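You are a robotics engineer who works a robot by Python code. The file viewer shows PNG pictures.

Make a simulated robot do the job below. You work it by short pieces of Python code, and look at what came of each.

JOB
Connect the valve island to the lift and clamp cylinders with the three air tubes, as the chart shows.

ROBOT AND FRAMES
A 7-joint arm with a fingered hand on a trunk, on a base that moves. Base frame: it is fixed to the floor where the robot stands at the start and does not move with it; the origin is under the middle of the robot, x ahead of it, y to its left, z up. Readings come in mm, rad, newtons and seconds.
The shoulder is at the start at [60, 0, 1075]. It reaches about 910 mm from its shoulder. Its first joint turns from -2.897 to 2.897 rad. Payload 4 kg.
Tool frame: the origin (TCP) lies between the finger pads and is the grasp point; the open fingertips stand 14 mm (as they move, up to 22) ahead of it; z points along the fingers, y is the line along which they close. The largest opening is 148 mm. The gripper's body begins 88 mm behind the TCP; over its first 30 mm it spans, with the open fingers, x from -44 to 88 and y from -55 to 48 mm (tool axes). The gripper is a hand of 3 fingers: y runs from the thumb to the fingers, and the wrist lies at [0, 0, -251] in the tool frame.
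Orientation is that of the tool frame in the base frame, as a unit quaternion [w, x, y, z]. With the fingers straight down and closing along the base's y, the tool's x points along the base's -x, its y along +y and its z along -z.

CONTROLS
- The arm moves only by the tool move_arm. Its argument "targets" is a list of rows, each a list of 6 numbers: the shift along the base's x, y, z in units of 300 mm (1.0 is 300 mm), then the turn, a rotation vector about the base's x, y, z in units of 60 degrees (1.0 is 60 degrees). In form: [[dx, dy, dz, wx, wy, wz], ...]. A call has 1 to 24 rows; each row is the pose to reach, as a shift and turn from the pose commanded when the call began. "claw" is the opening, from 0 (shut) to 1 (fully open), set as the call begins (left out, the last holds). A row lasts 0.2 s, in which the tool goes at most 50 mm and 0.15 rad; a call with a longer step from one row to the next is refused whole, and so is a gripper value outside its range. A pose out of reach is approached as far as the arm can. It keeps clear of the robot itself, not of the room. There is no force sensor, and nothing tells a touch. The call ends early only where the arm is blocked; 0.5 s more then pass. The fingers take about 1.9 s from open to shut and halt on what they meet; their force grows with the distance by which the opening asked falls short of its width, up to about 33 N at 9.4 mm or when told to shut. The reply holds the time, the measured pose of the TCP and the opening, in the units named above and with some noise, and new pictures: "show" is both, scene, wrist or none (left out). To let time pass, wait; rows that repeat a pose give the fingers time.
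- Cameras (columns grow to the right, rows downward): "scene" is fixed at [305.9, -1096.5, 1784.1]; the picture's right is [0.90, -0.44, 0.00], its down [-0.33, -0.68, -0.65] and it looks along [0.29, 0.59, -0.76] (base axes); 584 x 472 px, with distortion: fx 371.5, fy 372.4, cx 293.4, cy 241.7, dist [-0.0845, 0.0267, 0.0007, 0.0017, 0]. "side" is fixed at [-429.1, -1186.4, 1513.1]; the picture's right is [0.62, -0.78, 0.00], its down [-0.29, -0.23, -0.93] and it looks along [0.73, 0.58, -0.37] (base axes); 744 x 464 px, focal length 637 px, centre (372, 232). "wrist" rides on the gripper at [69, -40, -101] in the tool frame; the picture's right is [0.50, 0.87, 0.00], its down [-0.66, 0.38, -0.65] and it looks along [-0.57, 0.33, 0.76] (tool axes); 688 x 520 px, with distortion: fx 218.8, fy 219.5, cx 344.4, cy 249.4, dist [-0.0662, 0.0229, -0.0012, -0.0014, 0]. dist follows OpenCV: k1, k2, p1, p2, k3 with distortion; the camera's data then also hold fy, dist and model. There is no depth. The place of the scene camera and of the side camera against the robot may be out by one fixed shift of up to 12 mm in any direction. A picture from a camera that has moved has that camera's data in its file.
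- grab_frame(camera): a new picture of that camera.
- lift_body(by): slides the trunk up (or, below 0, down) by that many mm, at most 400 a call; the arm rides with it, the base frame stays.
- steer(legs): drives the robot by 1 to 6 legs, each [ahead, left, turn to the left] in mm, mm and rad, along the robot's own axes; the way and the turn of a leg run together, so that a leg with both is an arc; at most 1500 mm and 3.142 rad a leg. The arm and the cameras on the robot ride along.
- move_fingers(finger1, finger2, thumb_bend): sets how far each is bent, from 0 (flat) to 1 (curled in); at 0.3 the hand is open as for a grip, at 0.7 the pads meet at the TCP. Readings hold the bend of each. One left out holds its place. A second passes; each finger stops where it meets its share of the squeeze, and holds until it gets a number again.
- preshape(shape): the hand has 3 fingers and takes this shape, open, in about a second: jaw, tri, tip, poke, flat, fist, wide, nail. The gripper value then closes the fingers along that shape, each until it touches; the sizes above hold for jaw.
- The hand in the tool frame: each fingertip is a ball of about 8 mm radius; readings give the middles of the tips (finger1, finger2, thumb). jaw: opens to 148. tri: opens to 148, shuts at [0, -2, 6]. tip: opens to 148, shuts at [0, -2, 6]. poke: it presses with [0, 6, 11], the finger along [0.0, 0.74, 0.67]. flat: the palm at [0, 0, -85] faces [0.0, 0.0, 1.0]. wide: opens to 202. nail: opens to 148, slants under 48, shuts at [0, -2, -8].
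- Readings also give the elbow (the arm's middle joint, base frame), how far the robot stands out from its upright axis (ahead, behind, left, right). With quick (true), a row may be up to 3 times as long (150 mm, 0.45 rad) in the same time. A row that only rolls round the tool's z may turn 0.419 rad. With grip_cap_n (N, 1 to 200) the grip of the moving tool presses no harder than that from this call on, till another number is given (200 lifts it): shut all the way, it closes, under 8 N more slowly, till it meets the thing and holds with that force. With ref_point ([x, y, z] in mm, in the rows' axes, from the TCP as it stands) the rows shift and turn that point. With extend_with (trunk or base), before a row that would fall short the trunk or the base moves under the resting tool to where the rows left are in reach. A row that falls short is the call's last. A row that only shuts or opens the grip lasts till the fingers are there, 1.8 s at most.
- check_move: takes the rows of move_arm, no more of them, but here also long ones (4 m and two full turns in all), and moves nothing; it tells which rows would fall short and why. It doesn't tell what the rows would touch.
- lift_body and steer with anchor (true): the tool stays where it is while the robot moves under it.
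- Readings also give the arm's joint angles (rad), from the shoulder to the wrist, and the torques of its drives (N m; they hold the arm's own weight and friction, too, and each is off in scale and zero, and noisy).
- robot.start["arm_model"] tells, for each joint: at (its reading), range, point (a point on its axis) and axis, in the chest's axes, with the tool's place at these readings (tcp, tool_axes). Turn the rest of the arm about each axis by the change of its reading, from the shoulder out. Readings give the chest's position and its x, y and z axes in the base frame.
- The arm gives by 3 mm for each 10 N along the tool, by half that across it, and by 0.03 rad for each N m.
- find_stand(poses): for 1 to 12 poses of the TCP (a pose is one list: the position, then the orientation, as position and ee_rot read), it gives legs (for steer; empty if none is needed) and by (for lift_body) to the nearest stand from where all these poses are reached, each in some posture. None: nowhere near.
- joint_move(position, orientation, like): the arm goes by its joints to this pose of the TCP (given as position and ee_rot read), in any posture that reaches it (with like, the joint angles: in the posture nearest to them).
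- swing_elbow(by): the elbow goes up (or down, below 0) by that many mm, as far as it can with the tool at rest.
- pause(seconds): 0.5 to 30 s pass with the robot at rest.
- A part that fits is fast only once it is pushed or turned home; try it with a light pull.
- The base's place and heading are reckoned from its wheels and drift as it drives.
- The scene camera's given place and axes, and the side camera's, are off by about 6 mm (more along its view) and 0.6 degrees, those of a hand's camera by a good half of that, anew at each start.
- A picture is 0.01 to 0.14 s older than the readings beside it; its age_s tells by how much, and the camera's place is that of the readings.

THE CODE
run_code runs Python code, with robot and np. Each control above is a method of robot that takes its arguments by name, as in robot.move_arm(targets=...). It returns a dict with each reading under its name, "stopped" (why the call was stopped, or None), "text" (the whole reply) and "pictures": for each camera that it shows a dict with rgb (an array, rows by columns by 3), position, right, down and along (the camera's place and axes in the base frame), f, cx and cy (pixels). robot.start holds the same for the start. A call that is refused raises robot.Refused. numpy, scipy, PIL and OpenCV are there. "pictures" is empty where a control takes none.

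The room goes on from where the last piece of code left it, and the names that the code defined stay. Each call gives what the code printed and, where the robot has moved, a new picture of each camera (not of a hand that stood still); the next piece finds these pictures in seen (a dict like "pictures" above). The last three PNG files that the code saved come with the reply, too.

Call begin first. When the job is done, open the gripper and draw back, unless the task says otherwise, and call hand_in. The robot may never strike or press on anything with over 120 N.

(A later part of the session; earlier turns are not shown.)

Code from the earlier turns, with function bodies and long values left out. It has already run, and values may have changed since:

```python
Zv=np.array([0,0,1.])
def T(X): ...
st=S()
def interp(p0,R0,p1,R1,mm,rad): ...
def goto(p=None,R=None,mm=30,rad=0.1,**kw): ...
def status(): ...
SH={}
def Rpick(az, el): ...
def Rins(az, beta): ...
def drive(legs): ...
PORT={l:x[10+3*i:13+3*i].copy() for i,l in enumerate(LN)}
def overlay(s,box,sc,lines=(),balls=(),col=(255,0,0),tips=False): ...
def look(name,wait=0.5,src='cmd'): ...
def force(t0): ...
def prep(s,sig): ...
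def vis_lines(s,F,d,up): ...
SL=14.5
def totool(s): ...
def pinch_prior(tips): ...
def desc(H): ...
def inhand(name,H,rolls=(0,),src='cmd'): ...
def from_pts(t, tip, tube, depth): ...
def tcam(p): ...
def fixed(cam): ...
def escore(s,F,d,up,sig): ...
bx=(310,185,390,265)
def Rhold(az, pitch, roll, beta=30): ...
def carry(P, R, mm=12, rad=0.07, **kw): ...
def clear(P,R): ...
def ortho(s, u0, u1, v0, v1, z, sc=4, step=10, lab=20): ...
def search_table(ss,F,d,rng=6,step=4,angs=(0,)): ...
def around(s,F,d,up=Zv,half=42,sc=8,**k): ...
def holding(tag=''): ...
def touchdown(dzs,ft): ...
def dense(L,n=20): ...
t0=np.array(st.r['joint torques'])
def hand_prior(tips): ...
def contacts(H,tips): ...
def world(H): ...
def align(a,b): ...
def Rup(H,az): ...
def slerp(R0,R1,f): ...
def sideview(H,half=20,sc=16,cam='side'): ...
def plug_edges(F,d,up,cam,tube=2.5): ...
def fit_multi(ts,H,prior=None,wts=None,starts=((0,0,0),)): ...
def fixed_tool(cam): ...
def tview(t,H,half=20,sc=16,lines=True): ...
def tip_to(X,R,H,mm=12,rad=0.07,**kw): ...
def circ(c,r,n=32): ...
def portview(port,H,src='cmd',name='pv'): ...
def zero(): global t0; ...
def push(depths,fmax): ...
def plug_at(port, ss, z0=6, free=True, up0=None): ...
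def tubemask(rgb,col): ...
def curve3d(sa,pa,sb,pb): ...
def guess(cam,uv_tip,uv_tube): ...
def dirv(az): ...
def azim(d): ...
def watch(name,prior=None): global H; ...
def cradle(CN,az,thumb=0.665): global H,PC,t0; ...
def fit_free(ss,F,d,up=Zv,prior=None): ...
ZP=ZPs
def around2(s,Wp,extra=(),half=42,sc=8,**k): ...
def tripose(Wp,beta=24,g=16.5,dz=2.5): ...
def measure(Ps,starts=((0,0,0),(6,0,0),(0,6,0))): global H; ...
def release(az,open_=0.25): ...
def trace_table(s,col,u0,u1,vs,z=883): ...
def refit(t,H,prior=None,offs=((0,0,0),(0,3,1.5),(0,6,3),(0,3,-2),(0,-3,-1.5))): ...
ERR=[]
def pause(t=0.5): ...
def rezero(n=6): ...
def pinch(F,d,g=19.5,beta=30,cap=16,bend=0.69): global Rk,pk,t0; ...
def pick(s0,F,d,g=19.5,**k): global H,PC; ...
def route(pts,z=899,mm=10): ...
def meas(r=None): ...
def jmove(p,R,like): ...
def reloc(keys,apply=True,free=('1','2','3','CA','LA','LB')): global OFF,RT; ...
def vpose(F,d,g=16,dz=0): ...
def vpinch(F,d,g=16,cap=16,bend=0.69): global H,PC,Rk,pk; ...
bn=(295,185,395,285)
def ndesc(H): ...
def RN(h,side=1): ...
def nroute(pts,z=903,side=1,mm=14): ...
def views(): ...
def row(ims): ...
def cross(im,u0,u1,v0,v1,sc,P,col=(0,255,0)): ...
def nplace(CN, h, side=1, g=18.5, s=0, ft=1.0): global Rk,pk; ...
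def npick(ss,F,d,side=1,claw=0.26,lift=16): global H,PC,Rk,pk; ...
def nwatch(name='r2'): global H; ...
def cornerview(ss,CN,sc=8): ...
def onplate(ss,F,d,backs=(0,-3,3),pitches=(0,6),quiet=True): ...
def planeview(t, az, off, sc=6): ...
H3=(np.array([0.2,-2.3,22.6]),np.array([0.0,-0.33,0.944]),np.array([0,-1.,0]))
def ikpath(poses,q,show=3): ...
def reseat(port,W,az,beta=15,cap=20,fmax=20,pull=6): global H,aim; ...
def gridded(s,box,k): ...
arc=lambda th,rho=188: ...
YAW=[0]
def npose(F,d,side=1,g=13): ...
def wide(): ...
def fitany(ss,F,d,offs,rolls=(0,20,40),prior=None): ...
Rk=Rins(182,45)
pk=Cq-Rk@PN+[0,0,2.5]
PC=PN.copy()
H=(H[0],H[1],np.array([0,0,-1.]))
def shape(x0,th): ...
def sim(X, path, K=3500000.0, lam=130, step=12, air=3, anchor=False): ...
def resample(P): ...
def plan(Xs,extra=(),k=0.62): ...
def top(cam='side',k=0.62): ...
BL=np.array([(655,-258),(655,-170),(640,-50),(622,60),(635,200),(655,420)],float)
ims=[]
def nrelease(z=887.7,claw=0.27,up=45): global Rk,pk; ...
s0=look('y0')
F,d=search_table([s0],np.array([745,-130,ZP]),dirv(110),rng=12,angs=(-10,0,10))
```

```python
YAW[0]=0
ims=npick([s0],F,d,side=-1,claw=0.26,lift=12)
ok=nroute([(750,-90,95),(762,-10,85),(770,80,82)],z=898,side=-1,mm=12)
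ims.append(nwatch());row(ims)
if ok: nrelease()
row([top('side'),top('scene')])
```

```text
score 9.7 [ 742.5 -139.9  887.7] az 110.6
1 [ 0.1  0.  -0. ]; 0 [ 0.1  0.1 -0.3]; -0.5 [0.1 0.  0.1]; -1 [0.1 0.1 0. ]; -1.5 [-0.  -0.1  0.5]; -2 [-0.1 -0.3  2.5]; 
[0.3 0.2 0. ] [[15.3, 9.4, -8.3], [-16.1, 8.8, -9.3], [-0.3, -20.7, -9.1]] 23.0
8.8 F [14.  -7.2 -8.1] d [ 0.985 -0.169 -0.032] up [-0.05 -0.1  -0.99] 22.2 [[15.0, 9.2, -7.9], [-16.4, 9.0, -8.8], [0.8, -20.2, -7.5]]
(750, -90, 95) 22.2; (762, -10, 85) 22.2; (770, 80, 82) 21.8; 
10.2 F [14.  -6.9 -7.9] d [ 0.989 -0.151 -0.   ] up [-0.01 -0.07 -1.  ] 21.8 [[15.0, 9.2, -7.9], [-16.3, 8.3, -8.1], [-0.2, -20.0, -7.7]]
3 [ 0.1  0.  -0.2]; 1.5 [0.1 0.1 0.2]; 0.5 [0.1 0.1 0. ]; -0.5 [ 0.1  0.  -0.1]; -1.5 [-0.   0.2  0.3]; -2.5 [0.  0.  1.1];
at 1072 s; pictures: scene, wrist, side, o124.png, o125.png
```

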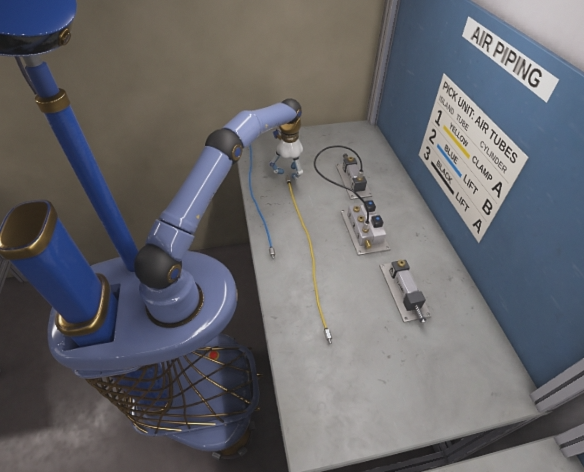

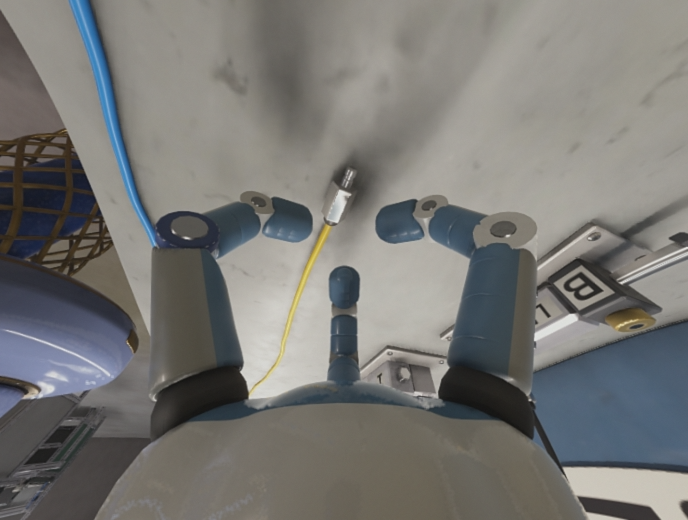

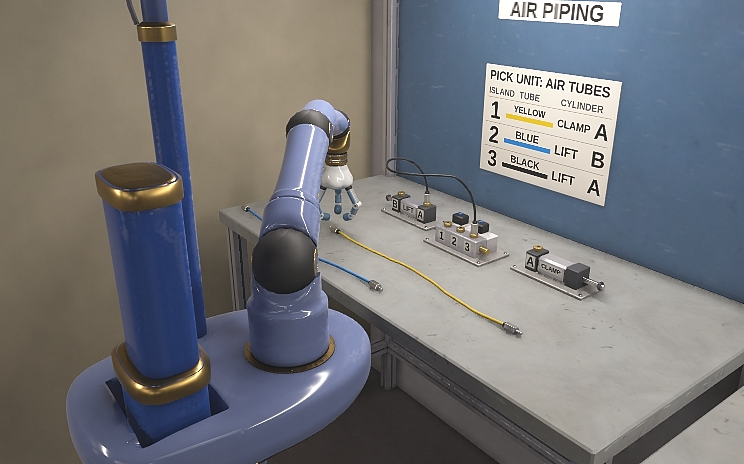

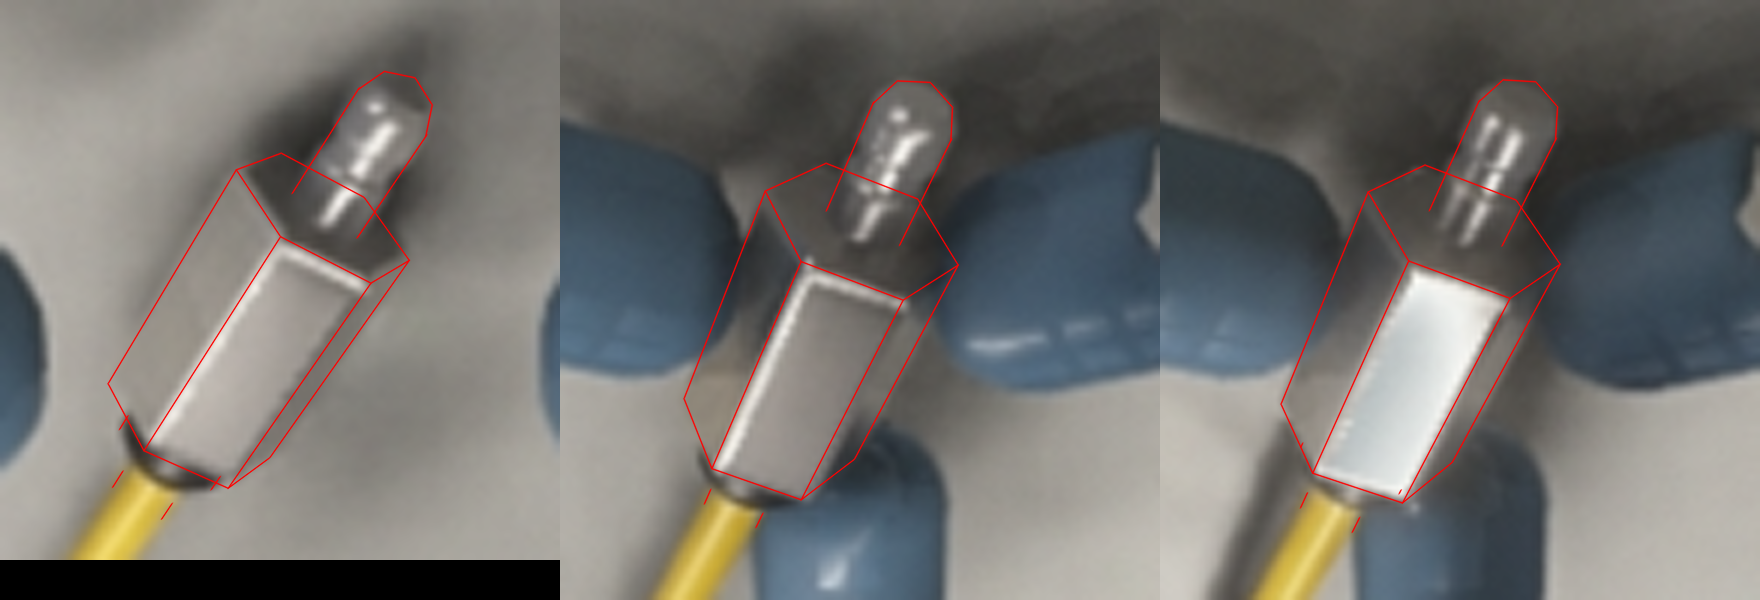

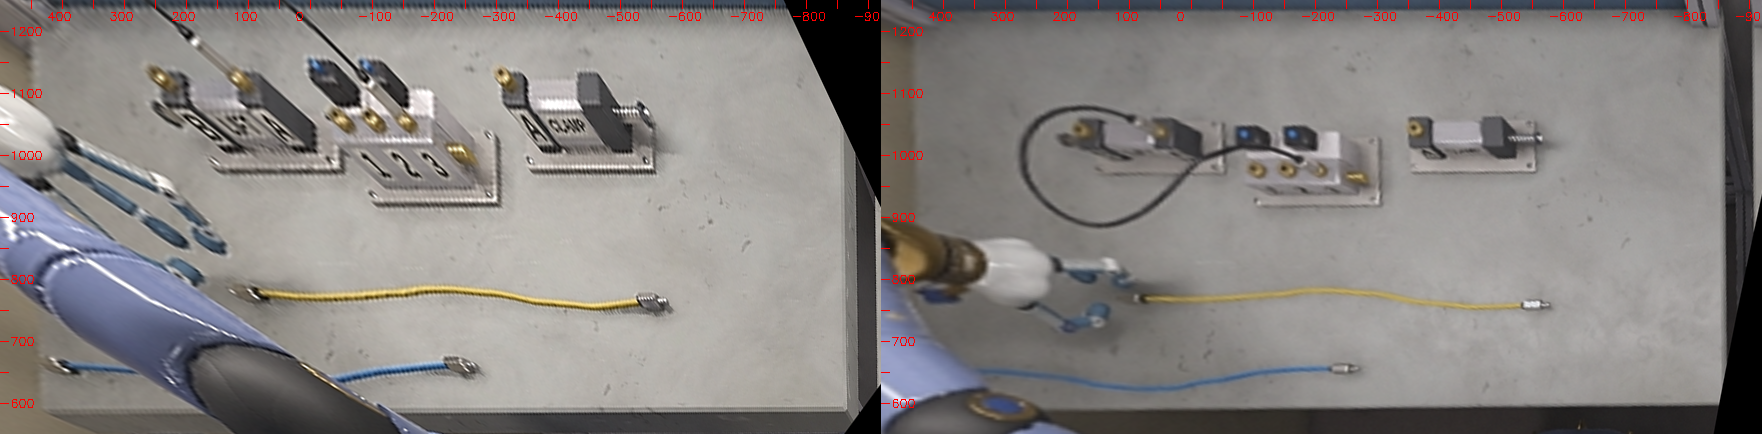

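```python
goto([740,-100,960],Rins(175,0),mm=30);goto([760,-350,985],Rins(165,10),mm=35)
goto([965,-375,990],Rins(150,25),mm=30);look('l3')
goto([1005,-420,1000],Rins(150,25),mm=25);look('l4')
goto([990,-430,995],Rins(175,22),mm=25);look('l5')
x=reloc(['l3','l4','l5'],apply=True,free=('CA',))
goto([900,-450,985],Rins(180,10),mm=25)
goto([760,-540,935],Rins(180,0),mm=30);s0=look('y0')
F,d=search_table([s0],np.array([757,-566,ZP]),dirv(-90),rng=10,angs=(-8,0,8))
CN=np.array([971,-356.])
row(cornerview([SH['l3'],SH['l5']],CN)+[around(s0,F,d,half=40,sc=7)]);print(np.round(ERR[-4:],2))
```

```text
[('l3', 'CA'), ('l4', 'CA'), ('l5', 'CA')]
shift [-0.2   0.98  0.37  0.  ] res [ 0.1  0.  -0.4  0.3  0.6 -0.1]
score 10.7 [ 755.3 -567.1  887.7] az -91.0
[[ 1.69  0.21  0.36  0.03  0.32 -0.03]
 [-0.32 -0.89  1.06 -0.04  0.24 -0.14]
 [ 0.18  2.16  0.16  0.08  0.24  0.12]
 [ 0.2   1.2   1.33  0.16  0.02  0.06]]
at 1085 s; pictures: scene, wrist, side, o126.png
```

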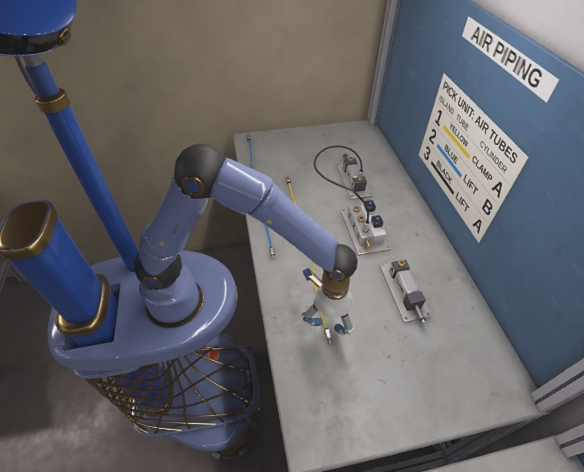

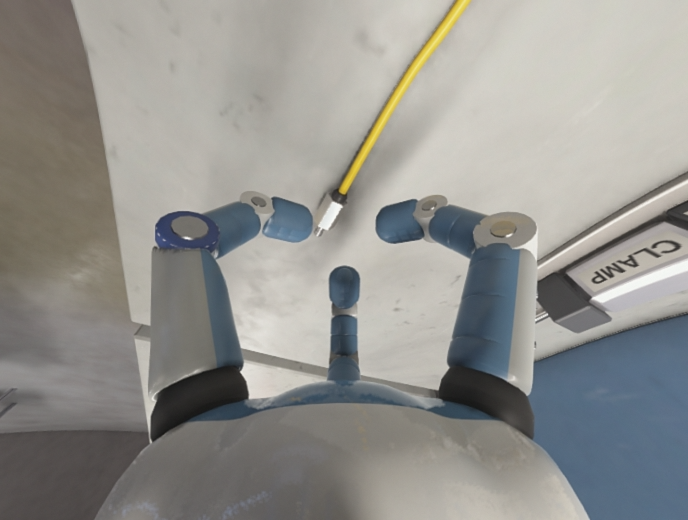

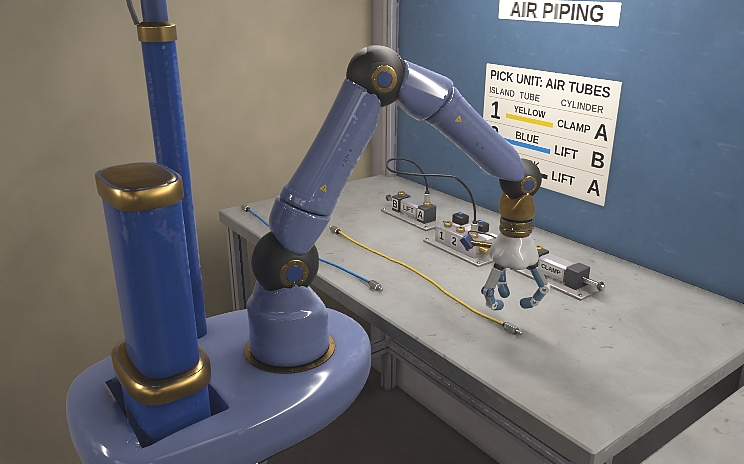

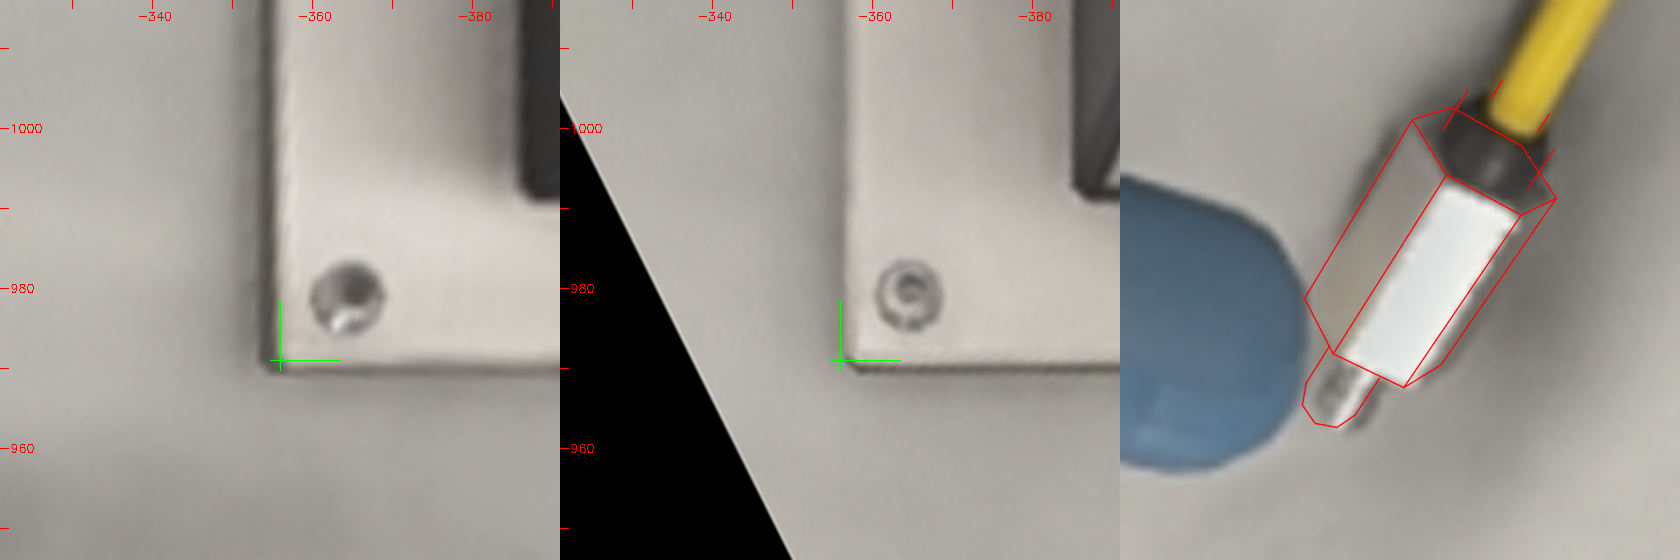

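```python
CN=np.array([970.8,-356.2])
ims=npick([s0],F,d,side=1,claw=0.26,lift=14)
ok=nroute([(830,-545,-75),(882,-500,-52),(897,-420,-36)],z=903,side=1,mm=14)
if ok: ok=nroute([(905,-350,-24),(935,-349,-22)],z=906,side=1,mm=12)
ims.append(nwatch());row(ims);status()
row([top('side'),top('scene')])
```

```text
score 10.3 [ 755.3 -566.3  887.7] az -90.7
1 [-0.2 -0.   0. ]; 0 [-0.2 -0.1  0.2]; -0.5 [-0.1 -0.1  0. ]; -1 [ 0.2 -0.1 -0. ]; -1.5 [0.1 0.1 1.3]; 
[-0.1 -0.2  0.7] [[14.2, 8.9, -8.2], [-15.8, 9.5, -8.5], [0.1, -20.5, -7.6]] 22.0
10.2 F [-11.8  -3.   -8. ] d [-0.987  0.155 -0.03 ] up [ 0.02 -0.09 -1.  ] 21.9 [[14.2, 8.9, -8.2], [-15.8, 9.5, -8.5], [0.1, -20.5, -7.6]]
(830, -545, -75) 21.4; (882, -500, -52) 21.4; (897, -420, -36) 21.4; 
(905, -350, -24) 21.4; (935, -349, -22) 21.4; 
7.9 F [-11.2  -2.5  -8.1] d [-0.985  0.167 -0.045] up [ 0.03 -0.09 -1.  ] 21.4 [[14.9, 9.3, -7.9], [-15.6, 9.0, -8.1], [0.1, -20.5, -7.6]]
t 1105.7 p [ 937.3 -345.4  897.6] err [ 0.7 -0.4 -0.4] rot err deg [-0.33  0.25 -0.24] 
 q [0.014, 0.859, 0.171, 1.22, -0.152, 1.08, -1.016] elbow [ 638. -387. 1272.] 
 open 21.4 [0.71, 0.7, 0.57] [[14.9, 9.3, -7.9], [-15.6, 9.0, -8.1], [0.1, -20.5, -7.6]]
at 1106 s; pictures: scene, wrist, side, o127.png, o128.png
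```

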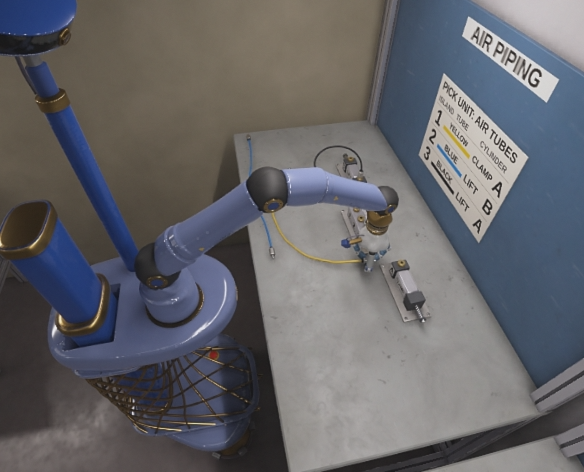

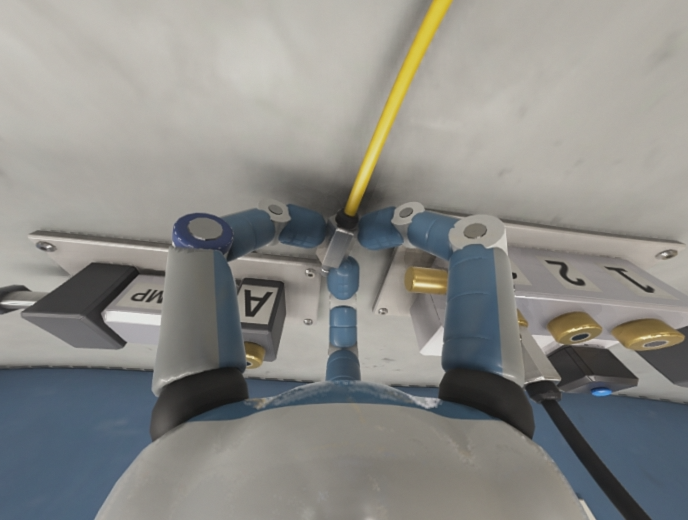

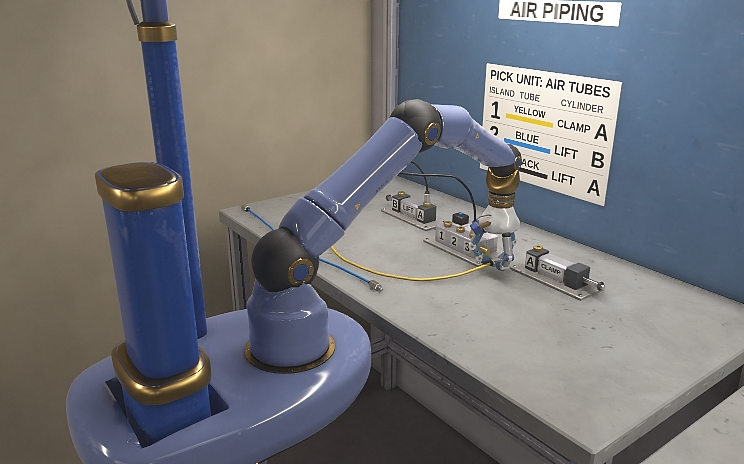

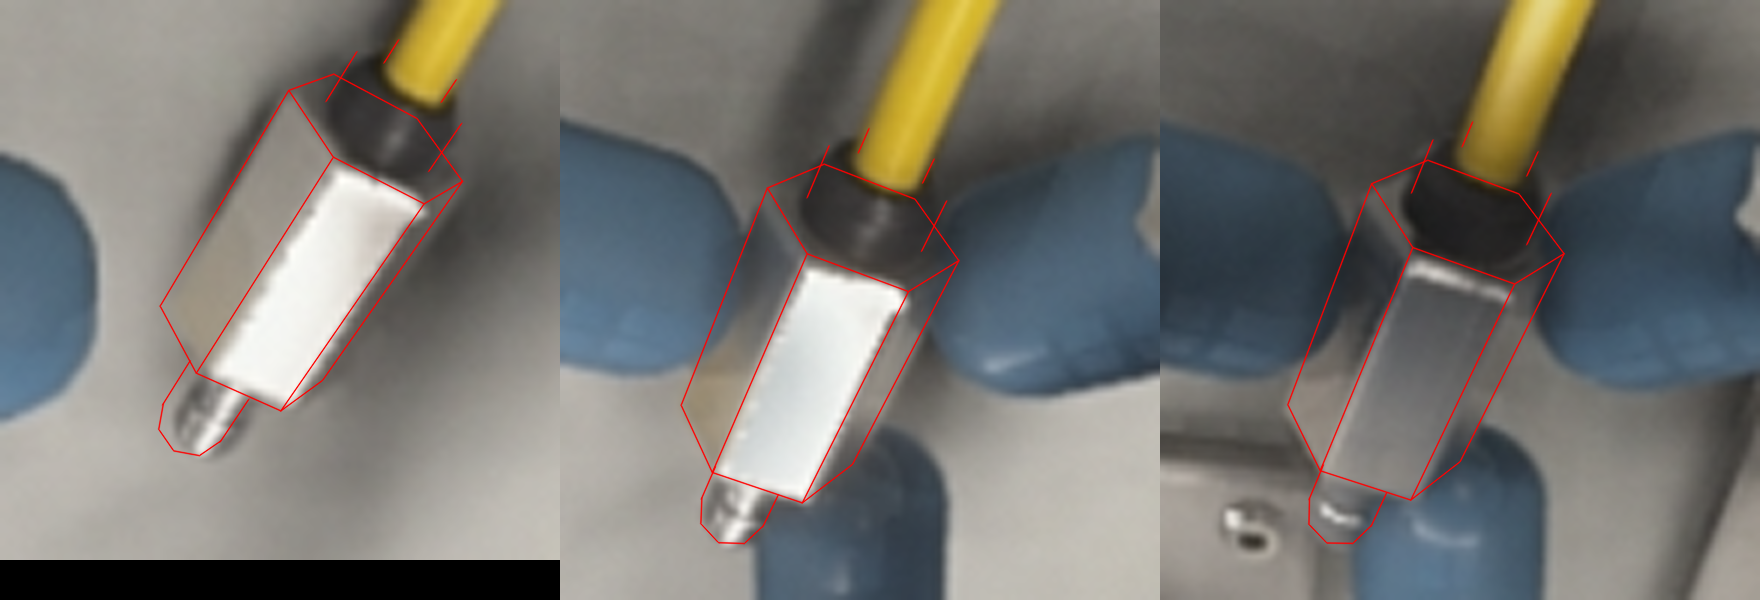

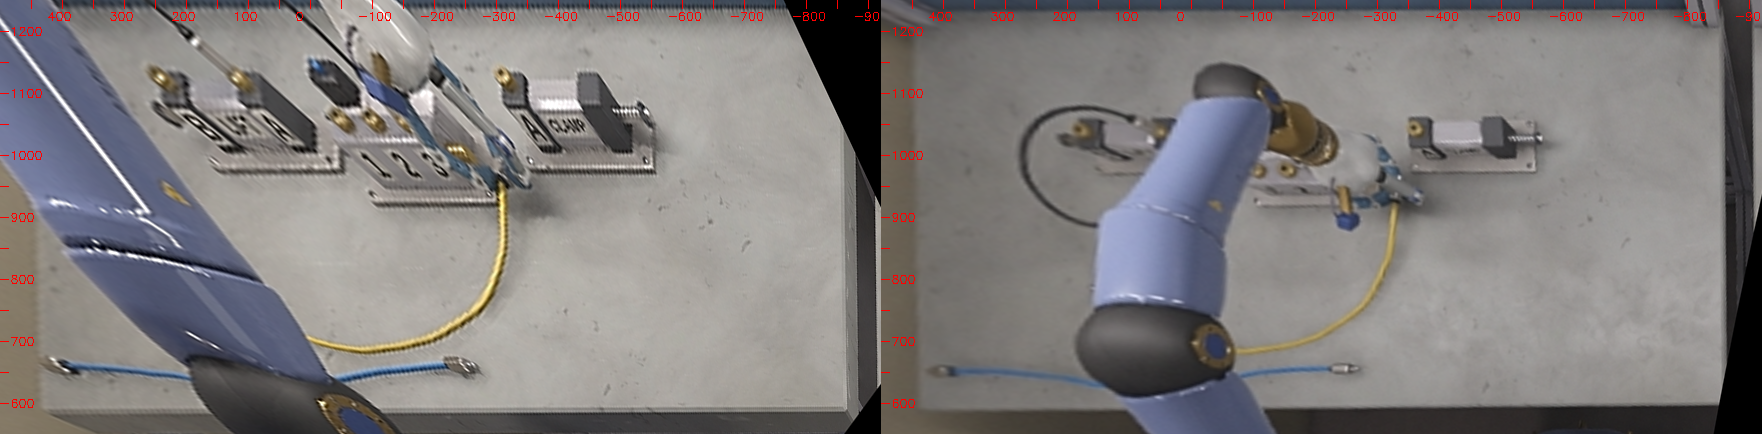

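```python
Fw,d=nplace(CN,-14,side=1,g=18,s=-2.5,ft=0.9)
ims=[nwatch()]
goto(claw=0.2);pause(1.0);t=totool(look('r3'));ims.append(overlay(t,bn,6,vis_lines(t,*H)))
goto(st.p+[0,0,0.7],claw=0.24);pause(1.0);t=totool(look('r3'));ims.append(overlay(t,bn,6,vis_lines(t,*H)));print(force(t0).round(1))
row(ims)
goto(st.p+[0,0,20],mm=4);s1=look('v1')
goto(st.p+[-5,-12,22],mm=10);s2=look('v2')
Wp=onplate([s1,s2],Fw,d,backs=(0,-2,2))
row([around(s,*Wp,half=40,sc=7) for s in (s1,s2)]+cornerview([s2],CN))
```

```text
2.5 [-0.   0.1  0.1]; 1.5 [0.  0.1 0.1]; 1 [0.1 0.1 0.1]; 0.5 [-0.1  0.1  0.2]; 0 [ 0.1 -0.  -0.2]; -0.5 [0.1 0.  0.2]; -1 [-0.1  0.1 -0.2]; -1.5 [-0.2  0.1  1. ]; 
8.0 F [-11.5  -2.5  -8.6] d [-0.986  0.159 -0.052] up [ 0.04 -0.06 -1.  ] 22.0 [[14.9, 9.3, -7.9], [-15.6, 9.0, -8.1], [0.1, -20.5, -7.6]]
[-0.   0.   0.6]
8.34 [ 987.  -362.2  895.6] [ 0.979 -0.204 -0.018] [0.02 0.   1.  ] az -11.8
8.34 [ 987.  -362.2  895.7] [ 0.979 -0.204 -0.016] [0.02 0.   1.  ] az -11.8
8.34 [ 987.  -362.2  895.7] [ 0.979 -0.204 -0.016] [0.02 0.   1.  ] az -11.8
apex behind face 17.1 left of axis 2.6
at 1125 s; pictures: scene, wrist, side, o129.png, o130.png
```

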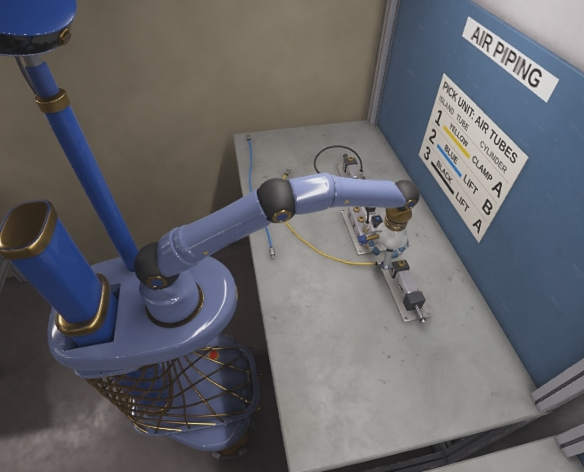

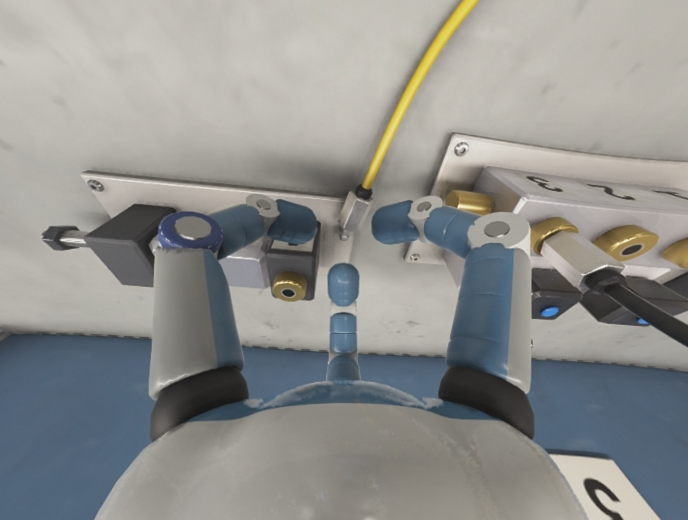

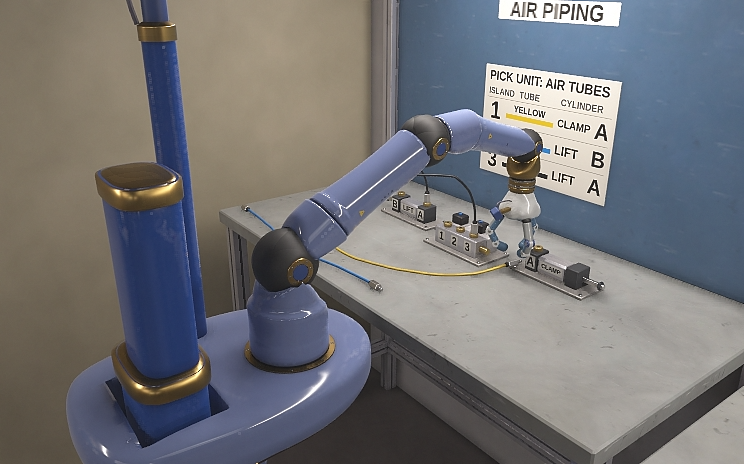

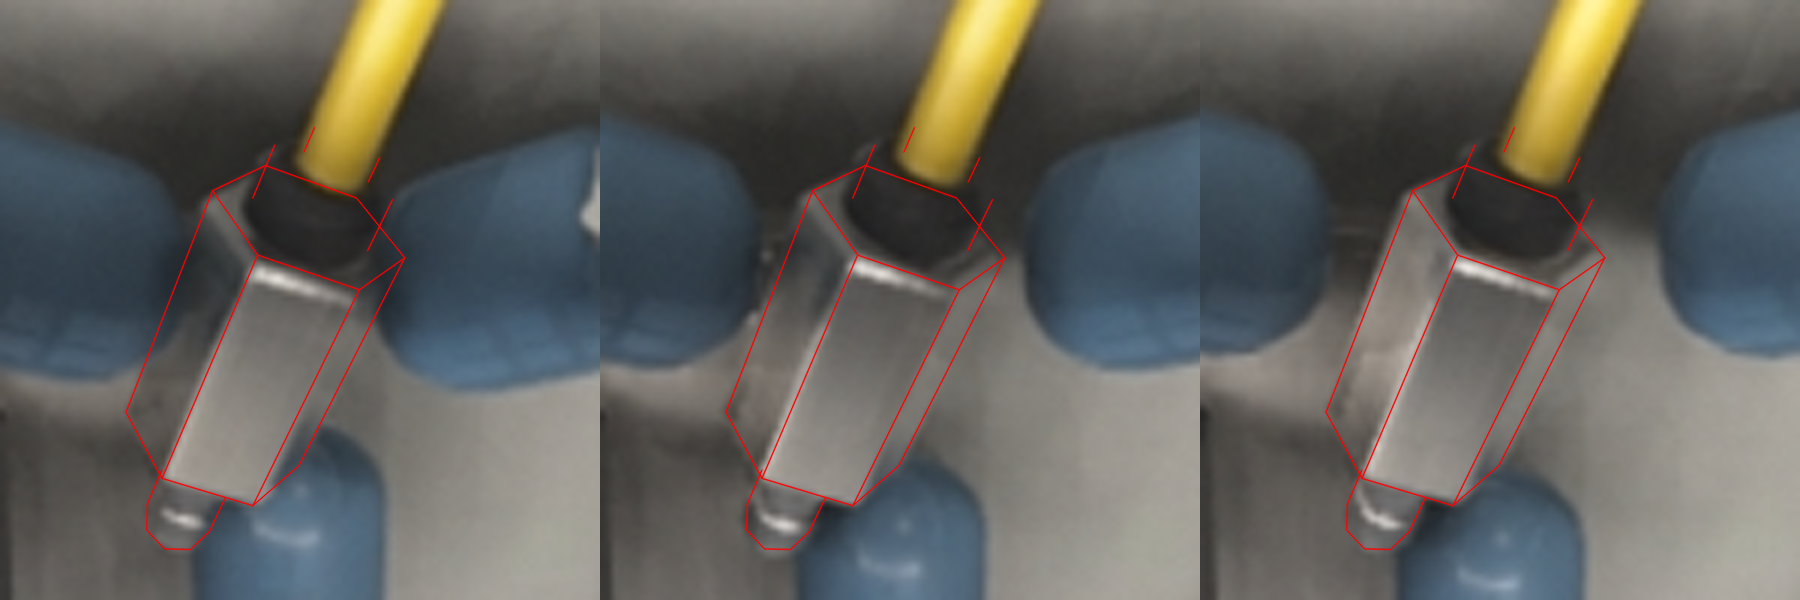

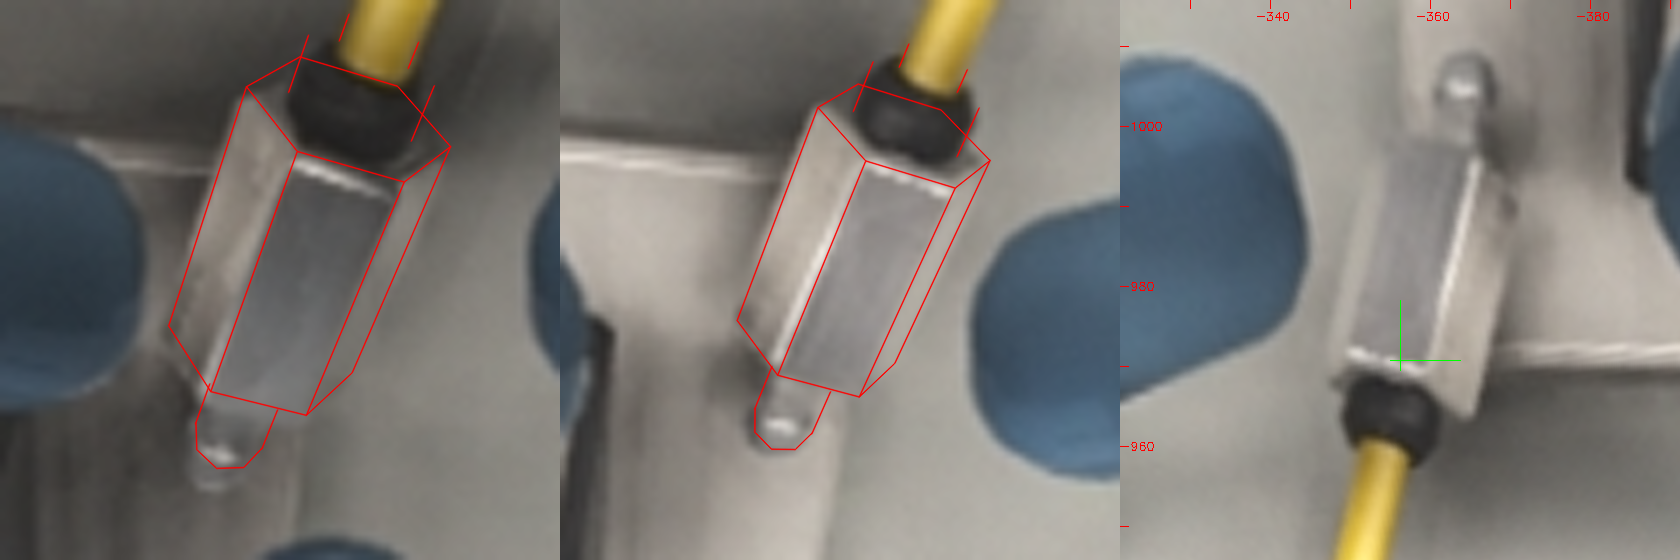

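```python
goto([930,-385,960],mm=20);goto([880,-410,990],mm=25)
st.r=robot.preshape(shape='tri');goto(claw=0.21,grip_cap_n=15)
h=-13;Wh=(np.array([987.5,-362.3,895.9]),dirv(h),Zv);pk,Rk=tripose(Wh,beta=28,g=17.3)
goto([890,-385,965],Rpick(-30,65),mm=20,rad=0.12);status()
goto(pk-dirv(h)*50+[0,0,24],Rk,mm=15,rad=0.07);status();s4=look('v4')
goto(pk-dirv(h)*20+[0,0,12],Rk,mm=10);s5=look('v5')
Wp=onplate([s4,s5],Wh[0],dirv(-12),backs=(0,-2,2))
row([around(s,*Wp,half=40,sc=7) for s in (s4,s5)]+cornerview([s5],CN))
```

```text
t 1133.6 p [ 890.8 -384.2  964.1] err [ 0.8  0.8 -0.9] rot err deg [-0.39 -0.28  0.  ] 
 q [0.11, 0.433, 0.307, 1.85, -0.709, 0.635, -1.95] elbow [ 533. -402. 1369.] 
 open 30.8 [0.62, 0.62, 0.62] [[20.4, 11.5, 6.0], [-19.1, 12.2, 6.5], [0.5, -24.5, 5.3]]
t 1136.3 p [ 918.  -345.2  925.9] err [1.3 0.8 0.7] rot err deg [ 0.08 -0.21 -0.08] 
 q [-0.276, 0.588, -0.002, 2.232, -2.525, 0.812, -0.204] elbow [ 570. -332. 1338.] 
 open 30.8 [0.62, 0.62, 0.62] [[20.4, 11.5, 6.0], [-19.1, 12.2, 6.5], [0.5, -24.5, 5.3]]
10.08 [ 986.3 -362.8  896.4] [ 0.971 -0.232  0.056] [-0.07 -0.04  1.  ] az -13.4
10.08 [ 986.  -362.9  896.7] [ 0.971 -0.231  0.056] [-0.07 -0.04  1.  ] az -13.4
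10.07 [ 986.5 -362.9  896.2] [ 0.969 -0.24   0.055] [-0.07 -0.04  1.  ] az -13.9
apex behind face 16.6 left of axis 2.9
at 1138 s; pictures: scene, wrist, side, o131.png
```

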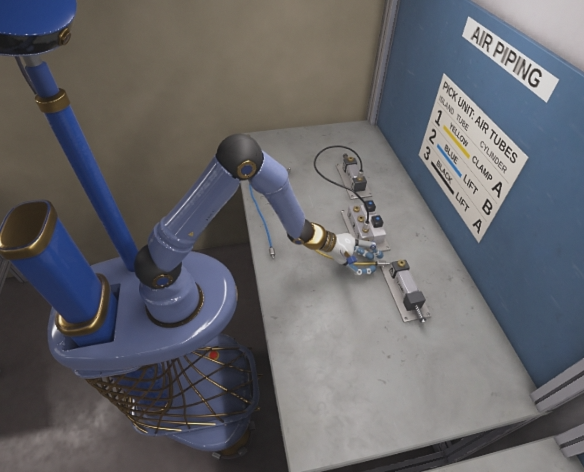

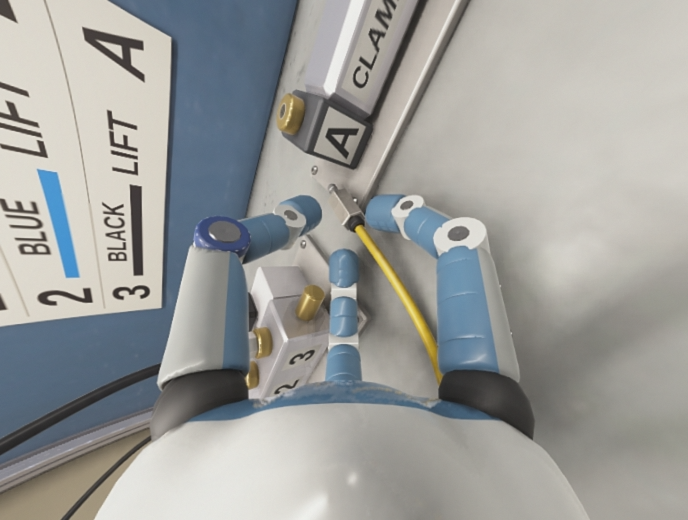

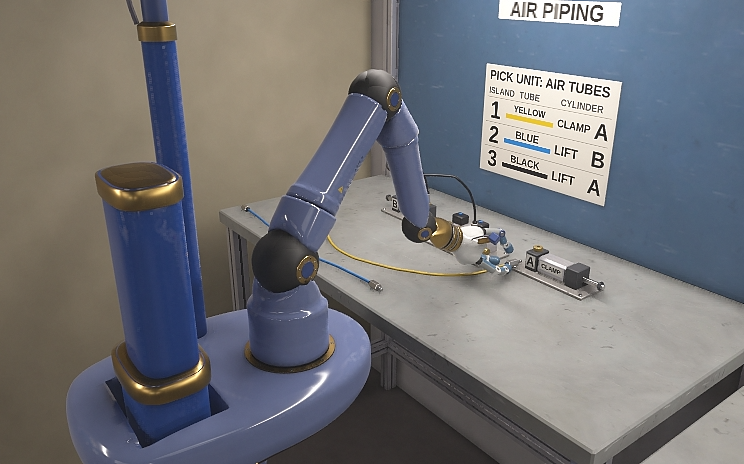

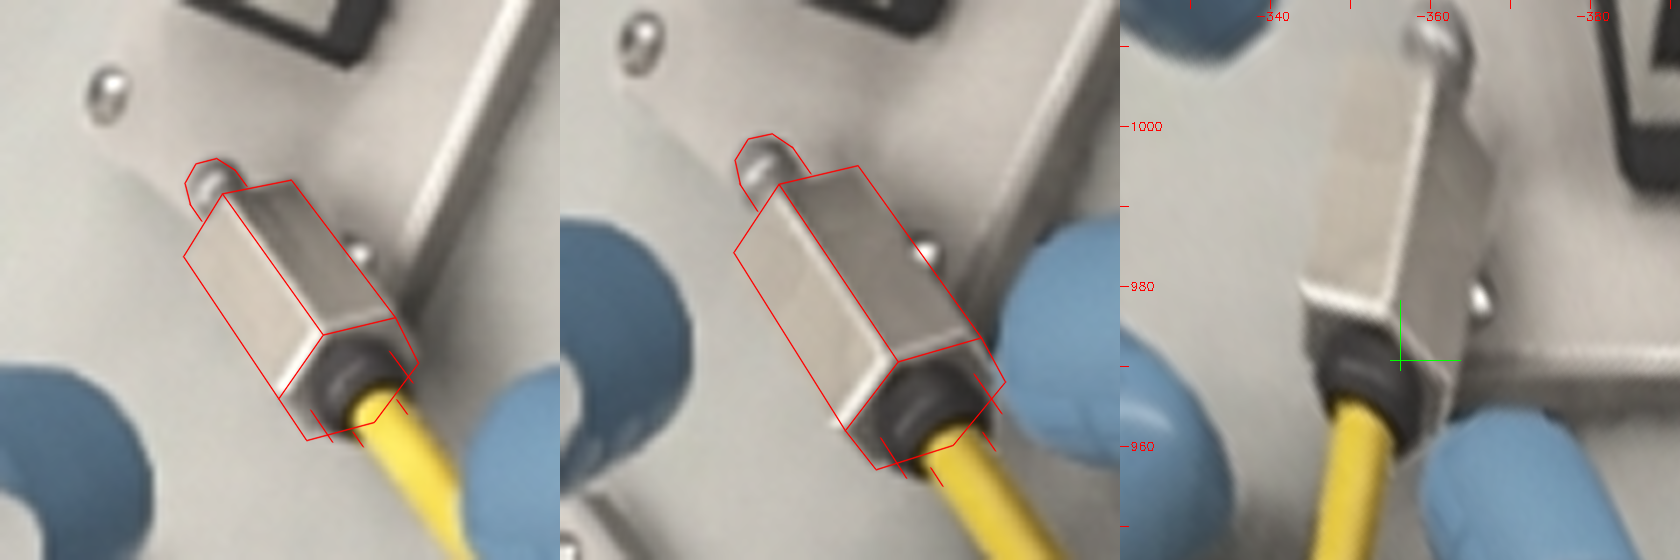

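```python
def trigrab(Wp,h=None,beta=28,g=16.8,cap=15):
    global pk,Rk,H,PC
    h=azim(Wp[1]) if h is None else h
    c=Wp[0]-Wp[1]*19;Wh=(np.r_[c[:2],895.9]+dirv(h)*19,dirv(h),Zv);pk,Rk=tripose(Wh,beta=beta,g=g)
    goto(pk-dirv(h)*12+[0,0,7],Rk,mm=6,claw=0.21,grip_cap_n=cap);zero()
    goto(pk+[0,0,7],Rk,mm=4);dz=touchdown([7,5,4,3,2,1,0,-1],1.5)
    if dz>4.5: print('touched early');return []
    goto(claw=0.0);pause(1.0);print(force(t0).round(1),st.r['fingertips'])
    H=(np.array([0,-2.3,22.6]),np.array([0,-.4,.916]),np.array([0,-1.,0]))
    ims=[watch('r4','3')]
    goto(st.p+[0,0,4]-dirv(h)*3,mm=3);ims.append(watch('r5','3'));PC=np.array([0,2,6.])
    return ims+[overlay(totool(SH['r5']),bx,7)]
ims=trigrab(Wp,h=-13.5)
if ims: row(ims)
```

```text
7 [-0.5 -0.1 -0.1]; 5 [-0.2  0.1 -0.1]; 4 [-0.4 -0.1  0.1]; 3 [ 0.3 -0.  -0.6]; 2 [-0.3 -0.6  0.7]; 1 [-0.3 -0.5  2. ]; 
[ 0.1 -0.4  0.3] [[13.9, 8.1, 5.0], [-11.6, 6.3, 5.6], [-0.2, -11.4, 4.2]]
r4 score 8.1 F [ 1.5 -4.9 24. ] d [ 0.01  -0.379  0.925] beta 22.3 side 0.6 tip [  1.6 -10.4  37.4] [(13.5, -22.3), (13.3, -21.4), (13.6, -15.8)] [[13.9, 8.1, 5.0], [-11.6, 6.3, 5.6], [-0.2, -11.4, 4.2]]
r5 score 8.5 F [ 1.2 -4.5 23.5] d [-0.006 -0.362  0.932] beta 21.2 side -0.3 tip [ 1.1 -9.7 37. ] [(13.6, -21.9), (13.4, -20.5), (13.5, -15.5)] [[13.9, 8.1, 5.0], [-11.6, 6.3, 5.6], [-0.2, -11.4, 4.2]]
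at 1151 s; pictures: scene, wrist, side, o132.png
```

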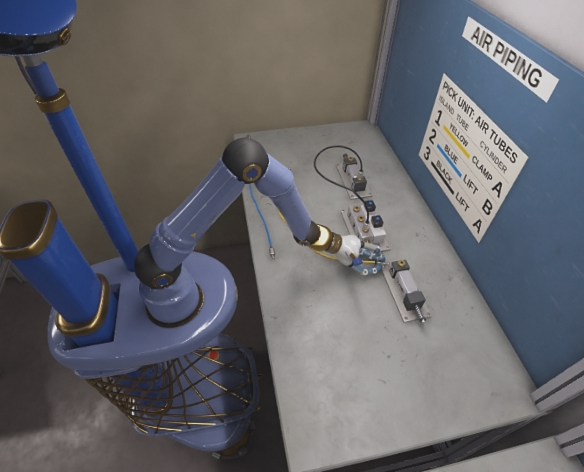

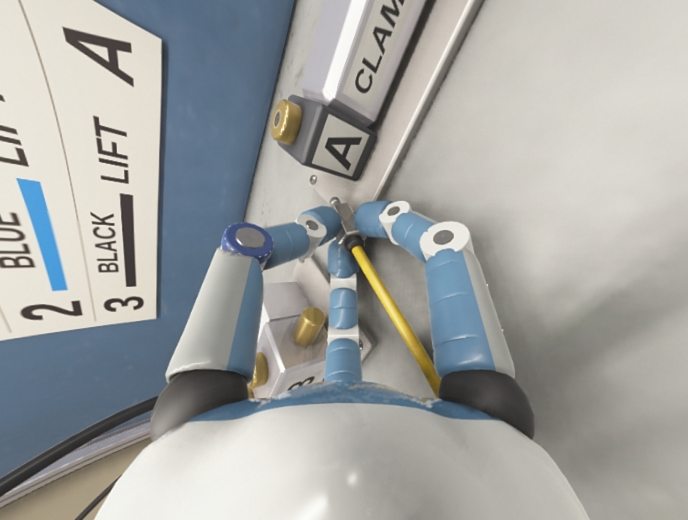

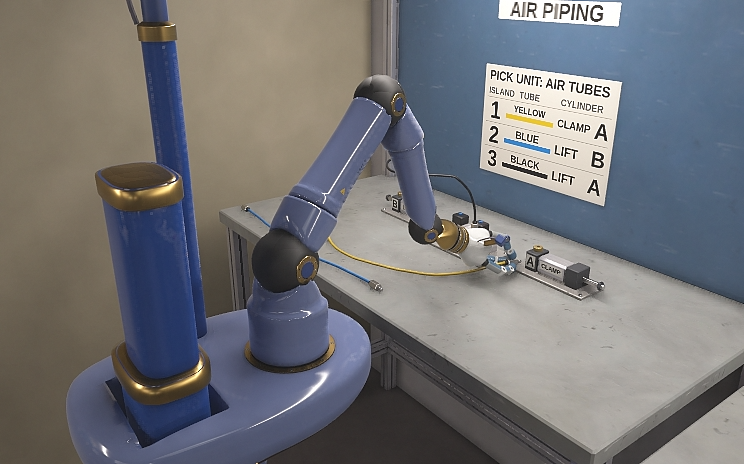

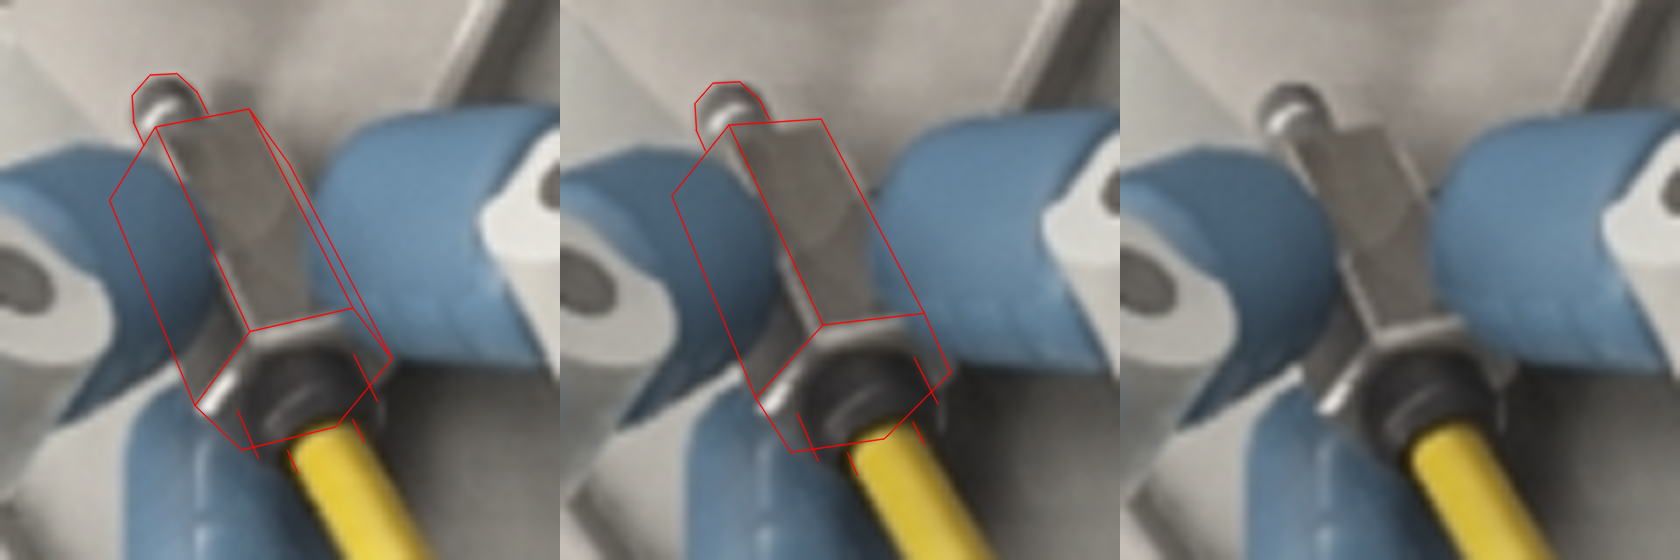

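```python
carry([942,-358,912],st.R,mm=6);carry([930,-372,945],Rpick(-17,34),mm=10,rad=0.05)
carry([925,-395,975],Rpick(-35,68),mm=10,rad=0.06);ims=[watch('r5','3')]
carry([925,-410,985],Rins(280,8),mm=12,rad=0.08);row(ims+wide())
carry([920,-420,980],Rup(H,240),mm=12,rad=0.08)
ims=measure([None,(905,-430,965)]);status()
row(ims);row(wide())
```

```text
r5 score 8.8 F [ 1.2 -3.7 24.5] d [ 0.012 -0.354  0.935] beta 20.7 side 0.7 tip [ 1.3 -8.8 38. ] [(12.4, -22.7), (12.8, -21.3), (13.3, -16.0)] [[12.6, 8.4, 4.6], [-11.6, 6.3, 5.6], [0.0, -10.4, 4.8]]
   7.98 F [ 0.3 -2.  25.3] d [-0.005 -0.288  0.958] beta 16.7 side -0.3 tip [ 0.2 -6.2 39.2]
   8.1 F [ 1.2 -2.6 23.5] d [ 0.043 -0.34   0.939] beta 19.9 side 2.5 tip [ 1.8 -7.5 37.1]
   8.1 F [ 1.3 -2.6 23.4] d [ 0.043 -0.342  0.939] beta 20.0 side 2.5 tip [ 1.9 -7.6 37. ]
[(12.9, -21.0), (13.3, -20.1), (13.7, -14.9)] [[12.6, 8.4, 4.6], [-12.3, 8.0, 6.5], [0.0, -10.4, 4.8]]
t 1163.8 p [ 904.1 -433.2  970.3] err [1.2 0.3 0.4] rot err deg [-0.2   0.23  0.04] 
 q [0.34, 0.586, 0.161, 1.522, 0.307, 0.944, -1.438] elbow [ 564. -457. 1340.] 
 open 11.1 [0.66, 0.67, 0.68] [[12.6, 8.4, 4.6], [-12.3, 8.0, 6.5], [0.0, -10.4, 4.8]]
at 1164 s; pictures: scene, wrist, side, o133.png, o134.png, o135.png
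```

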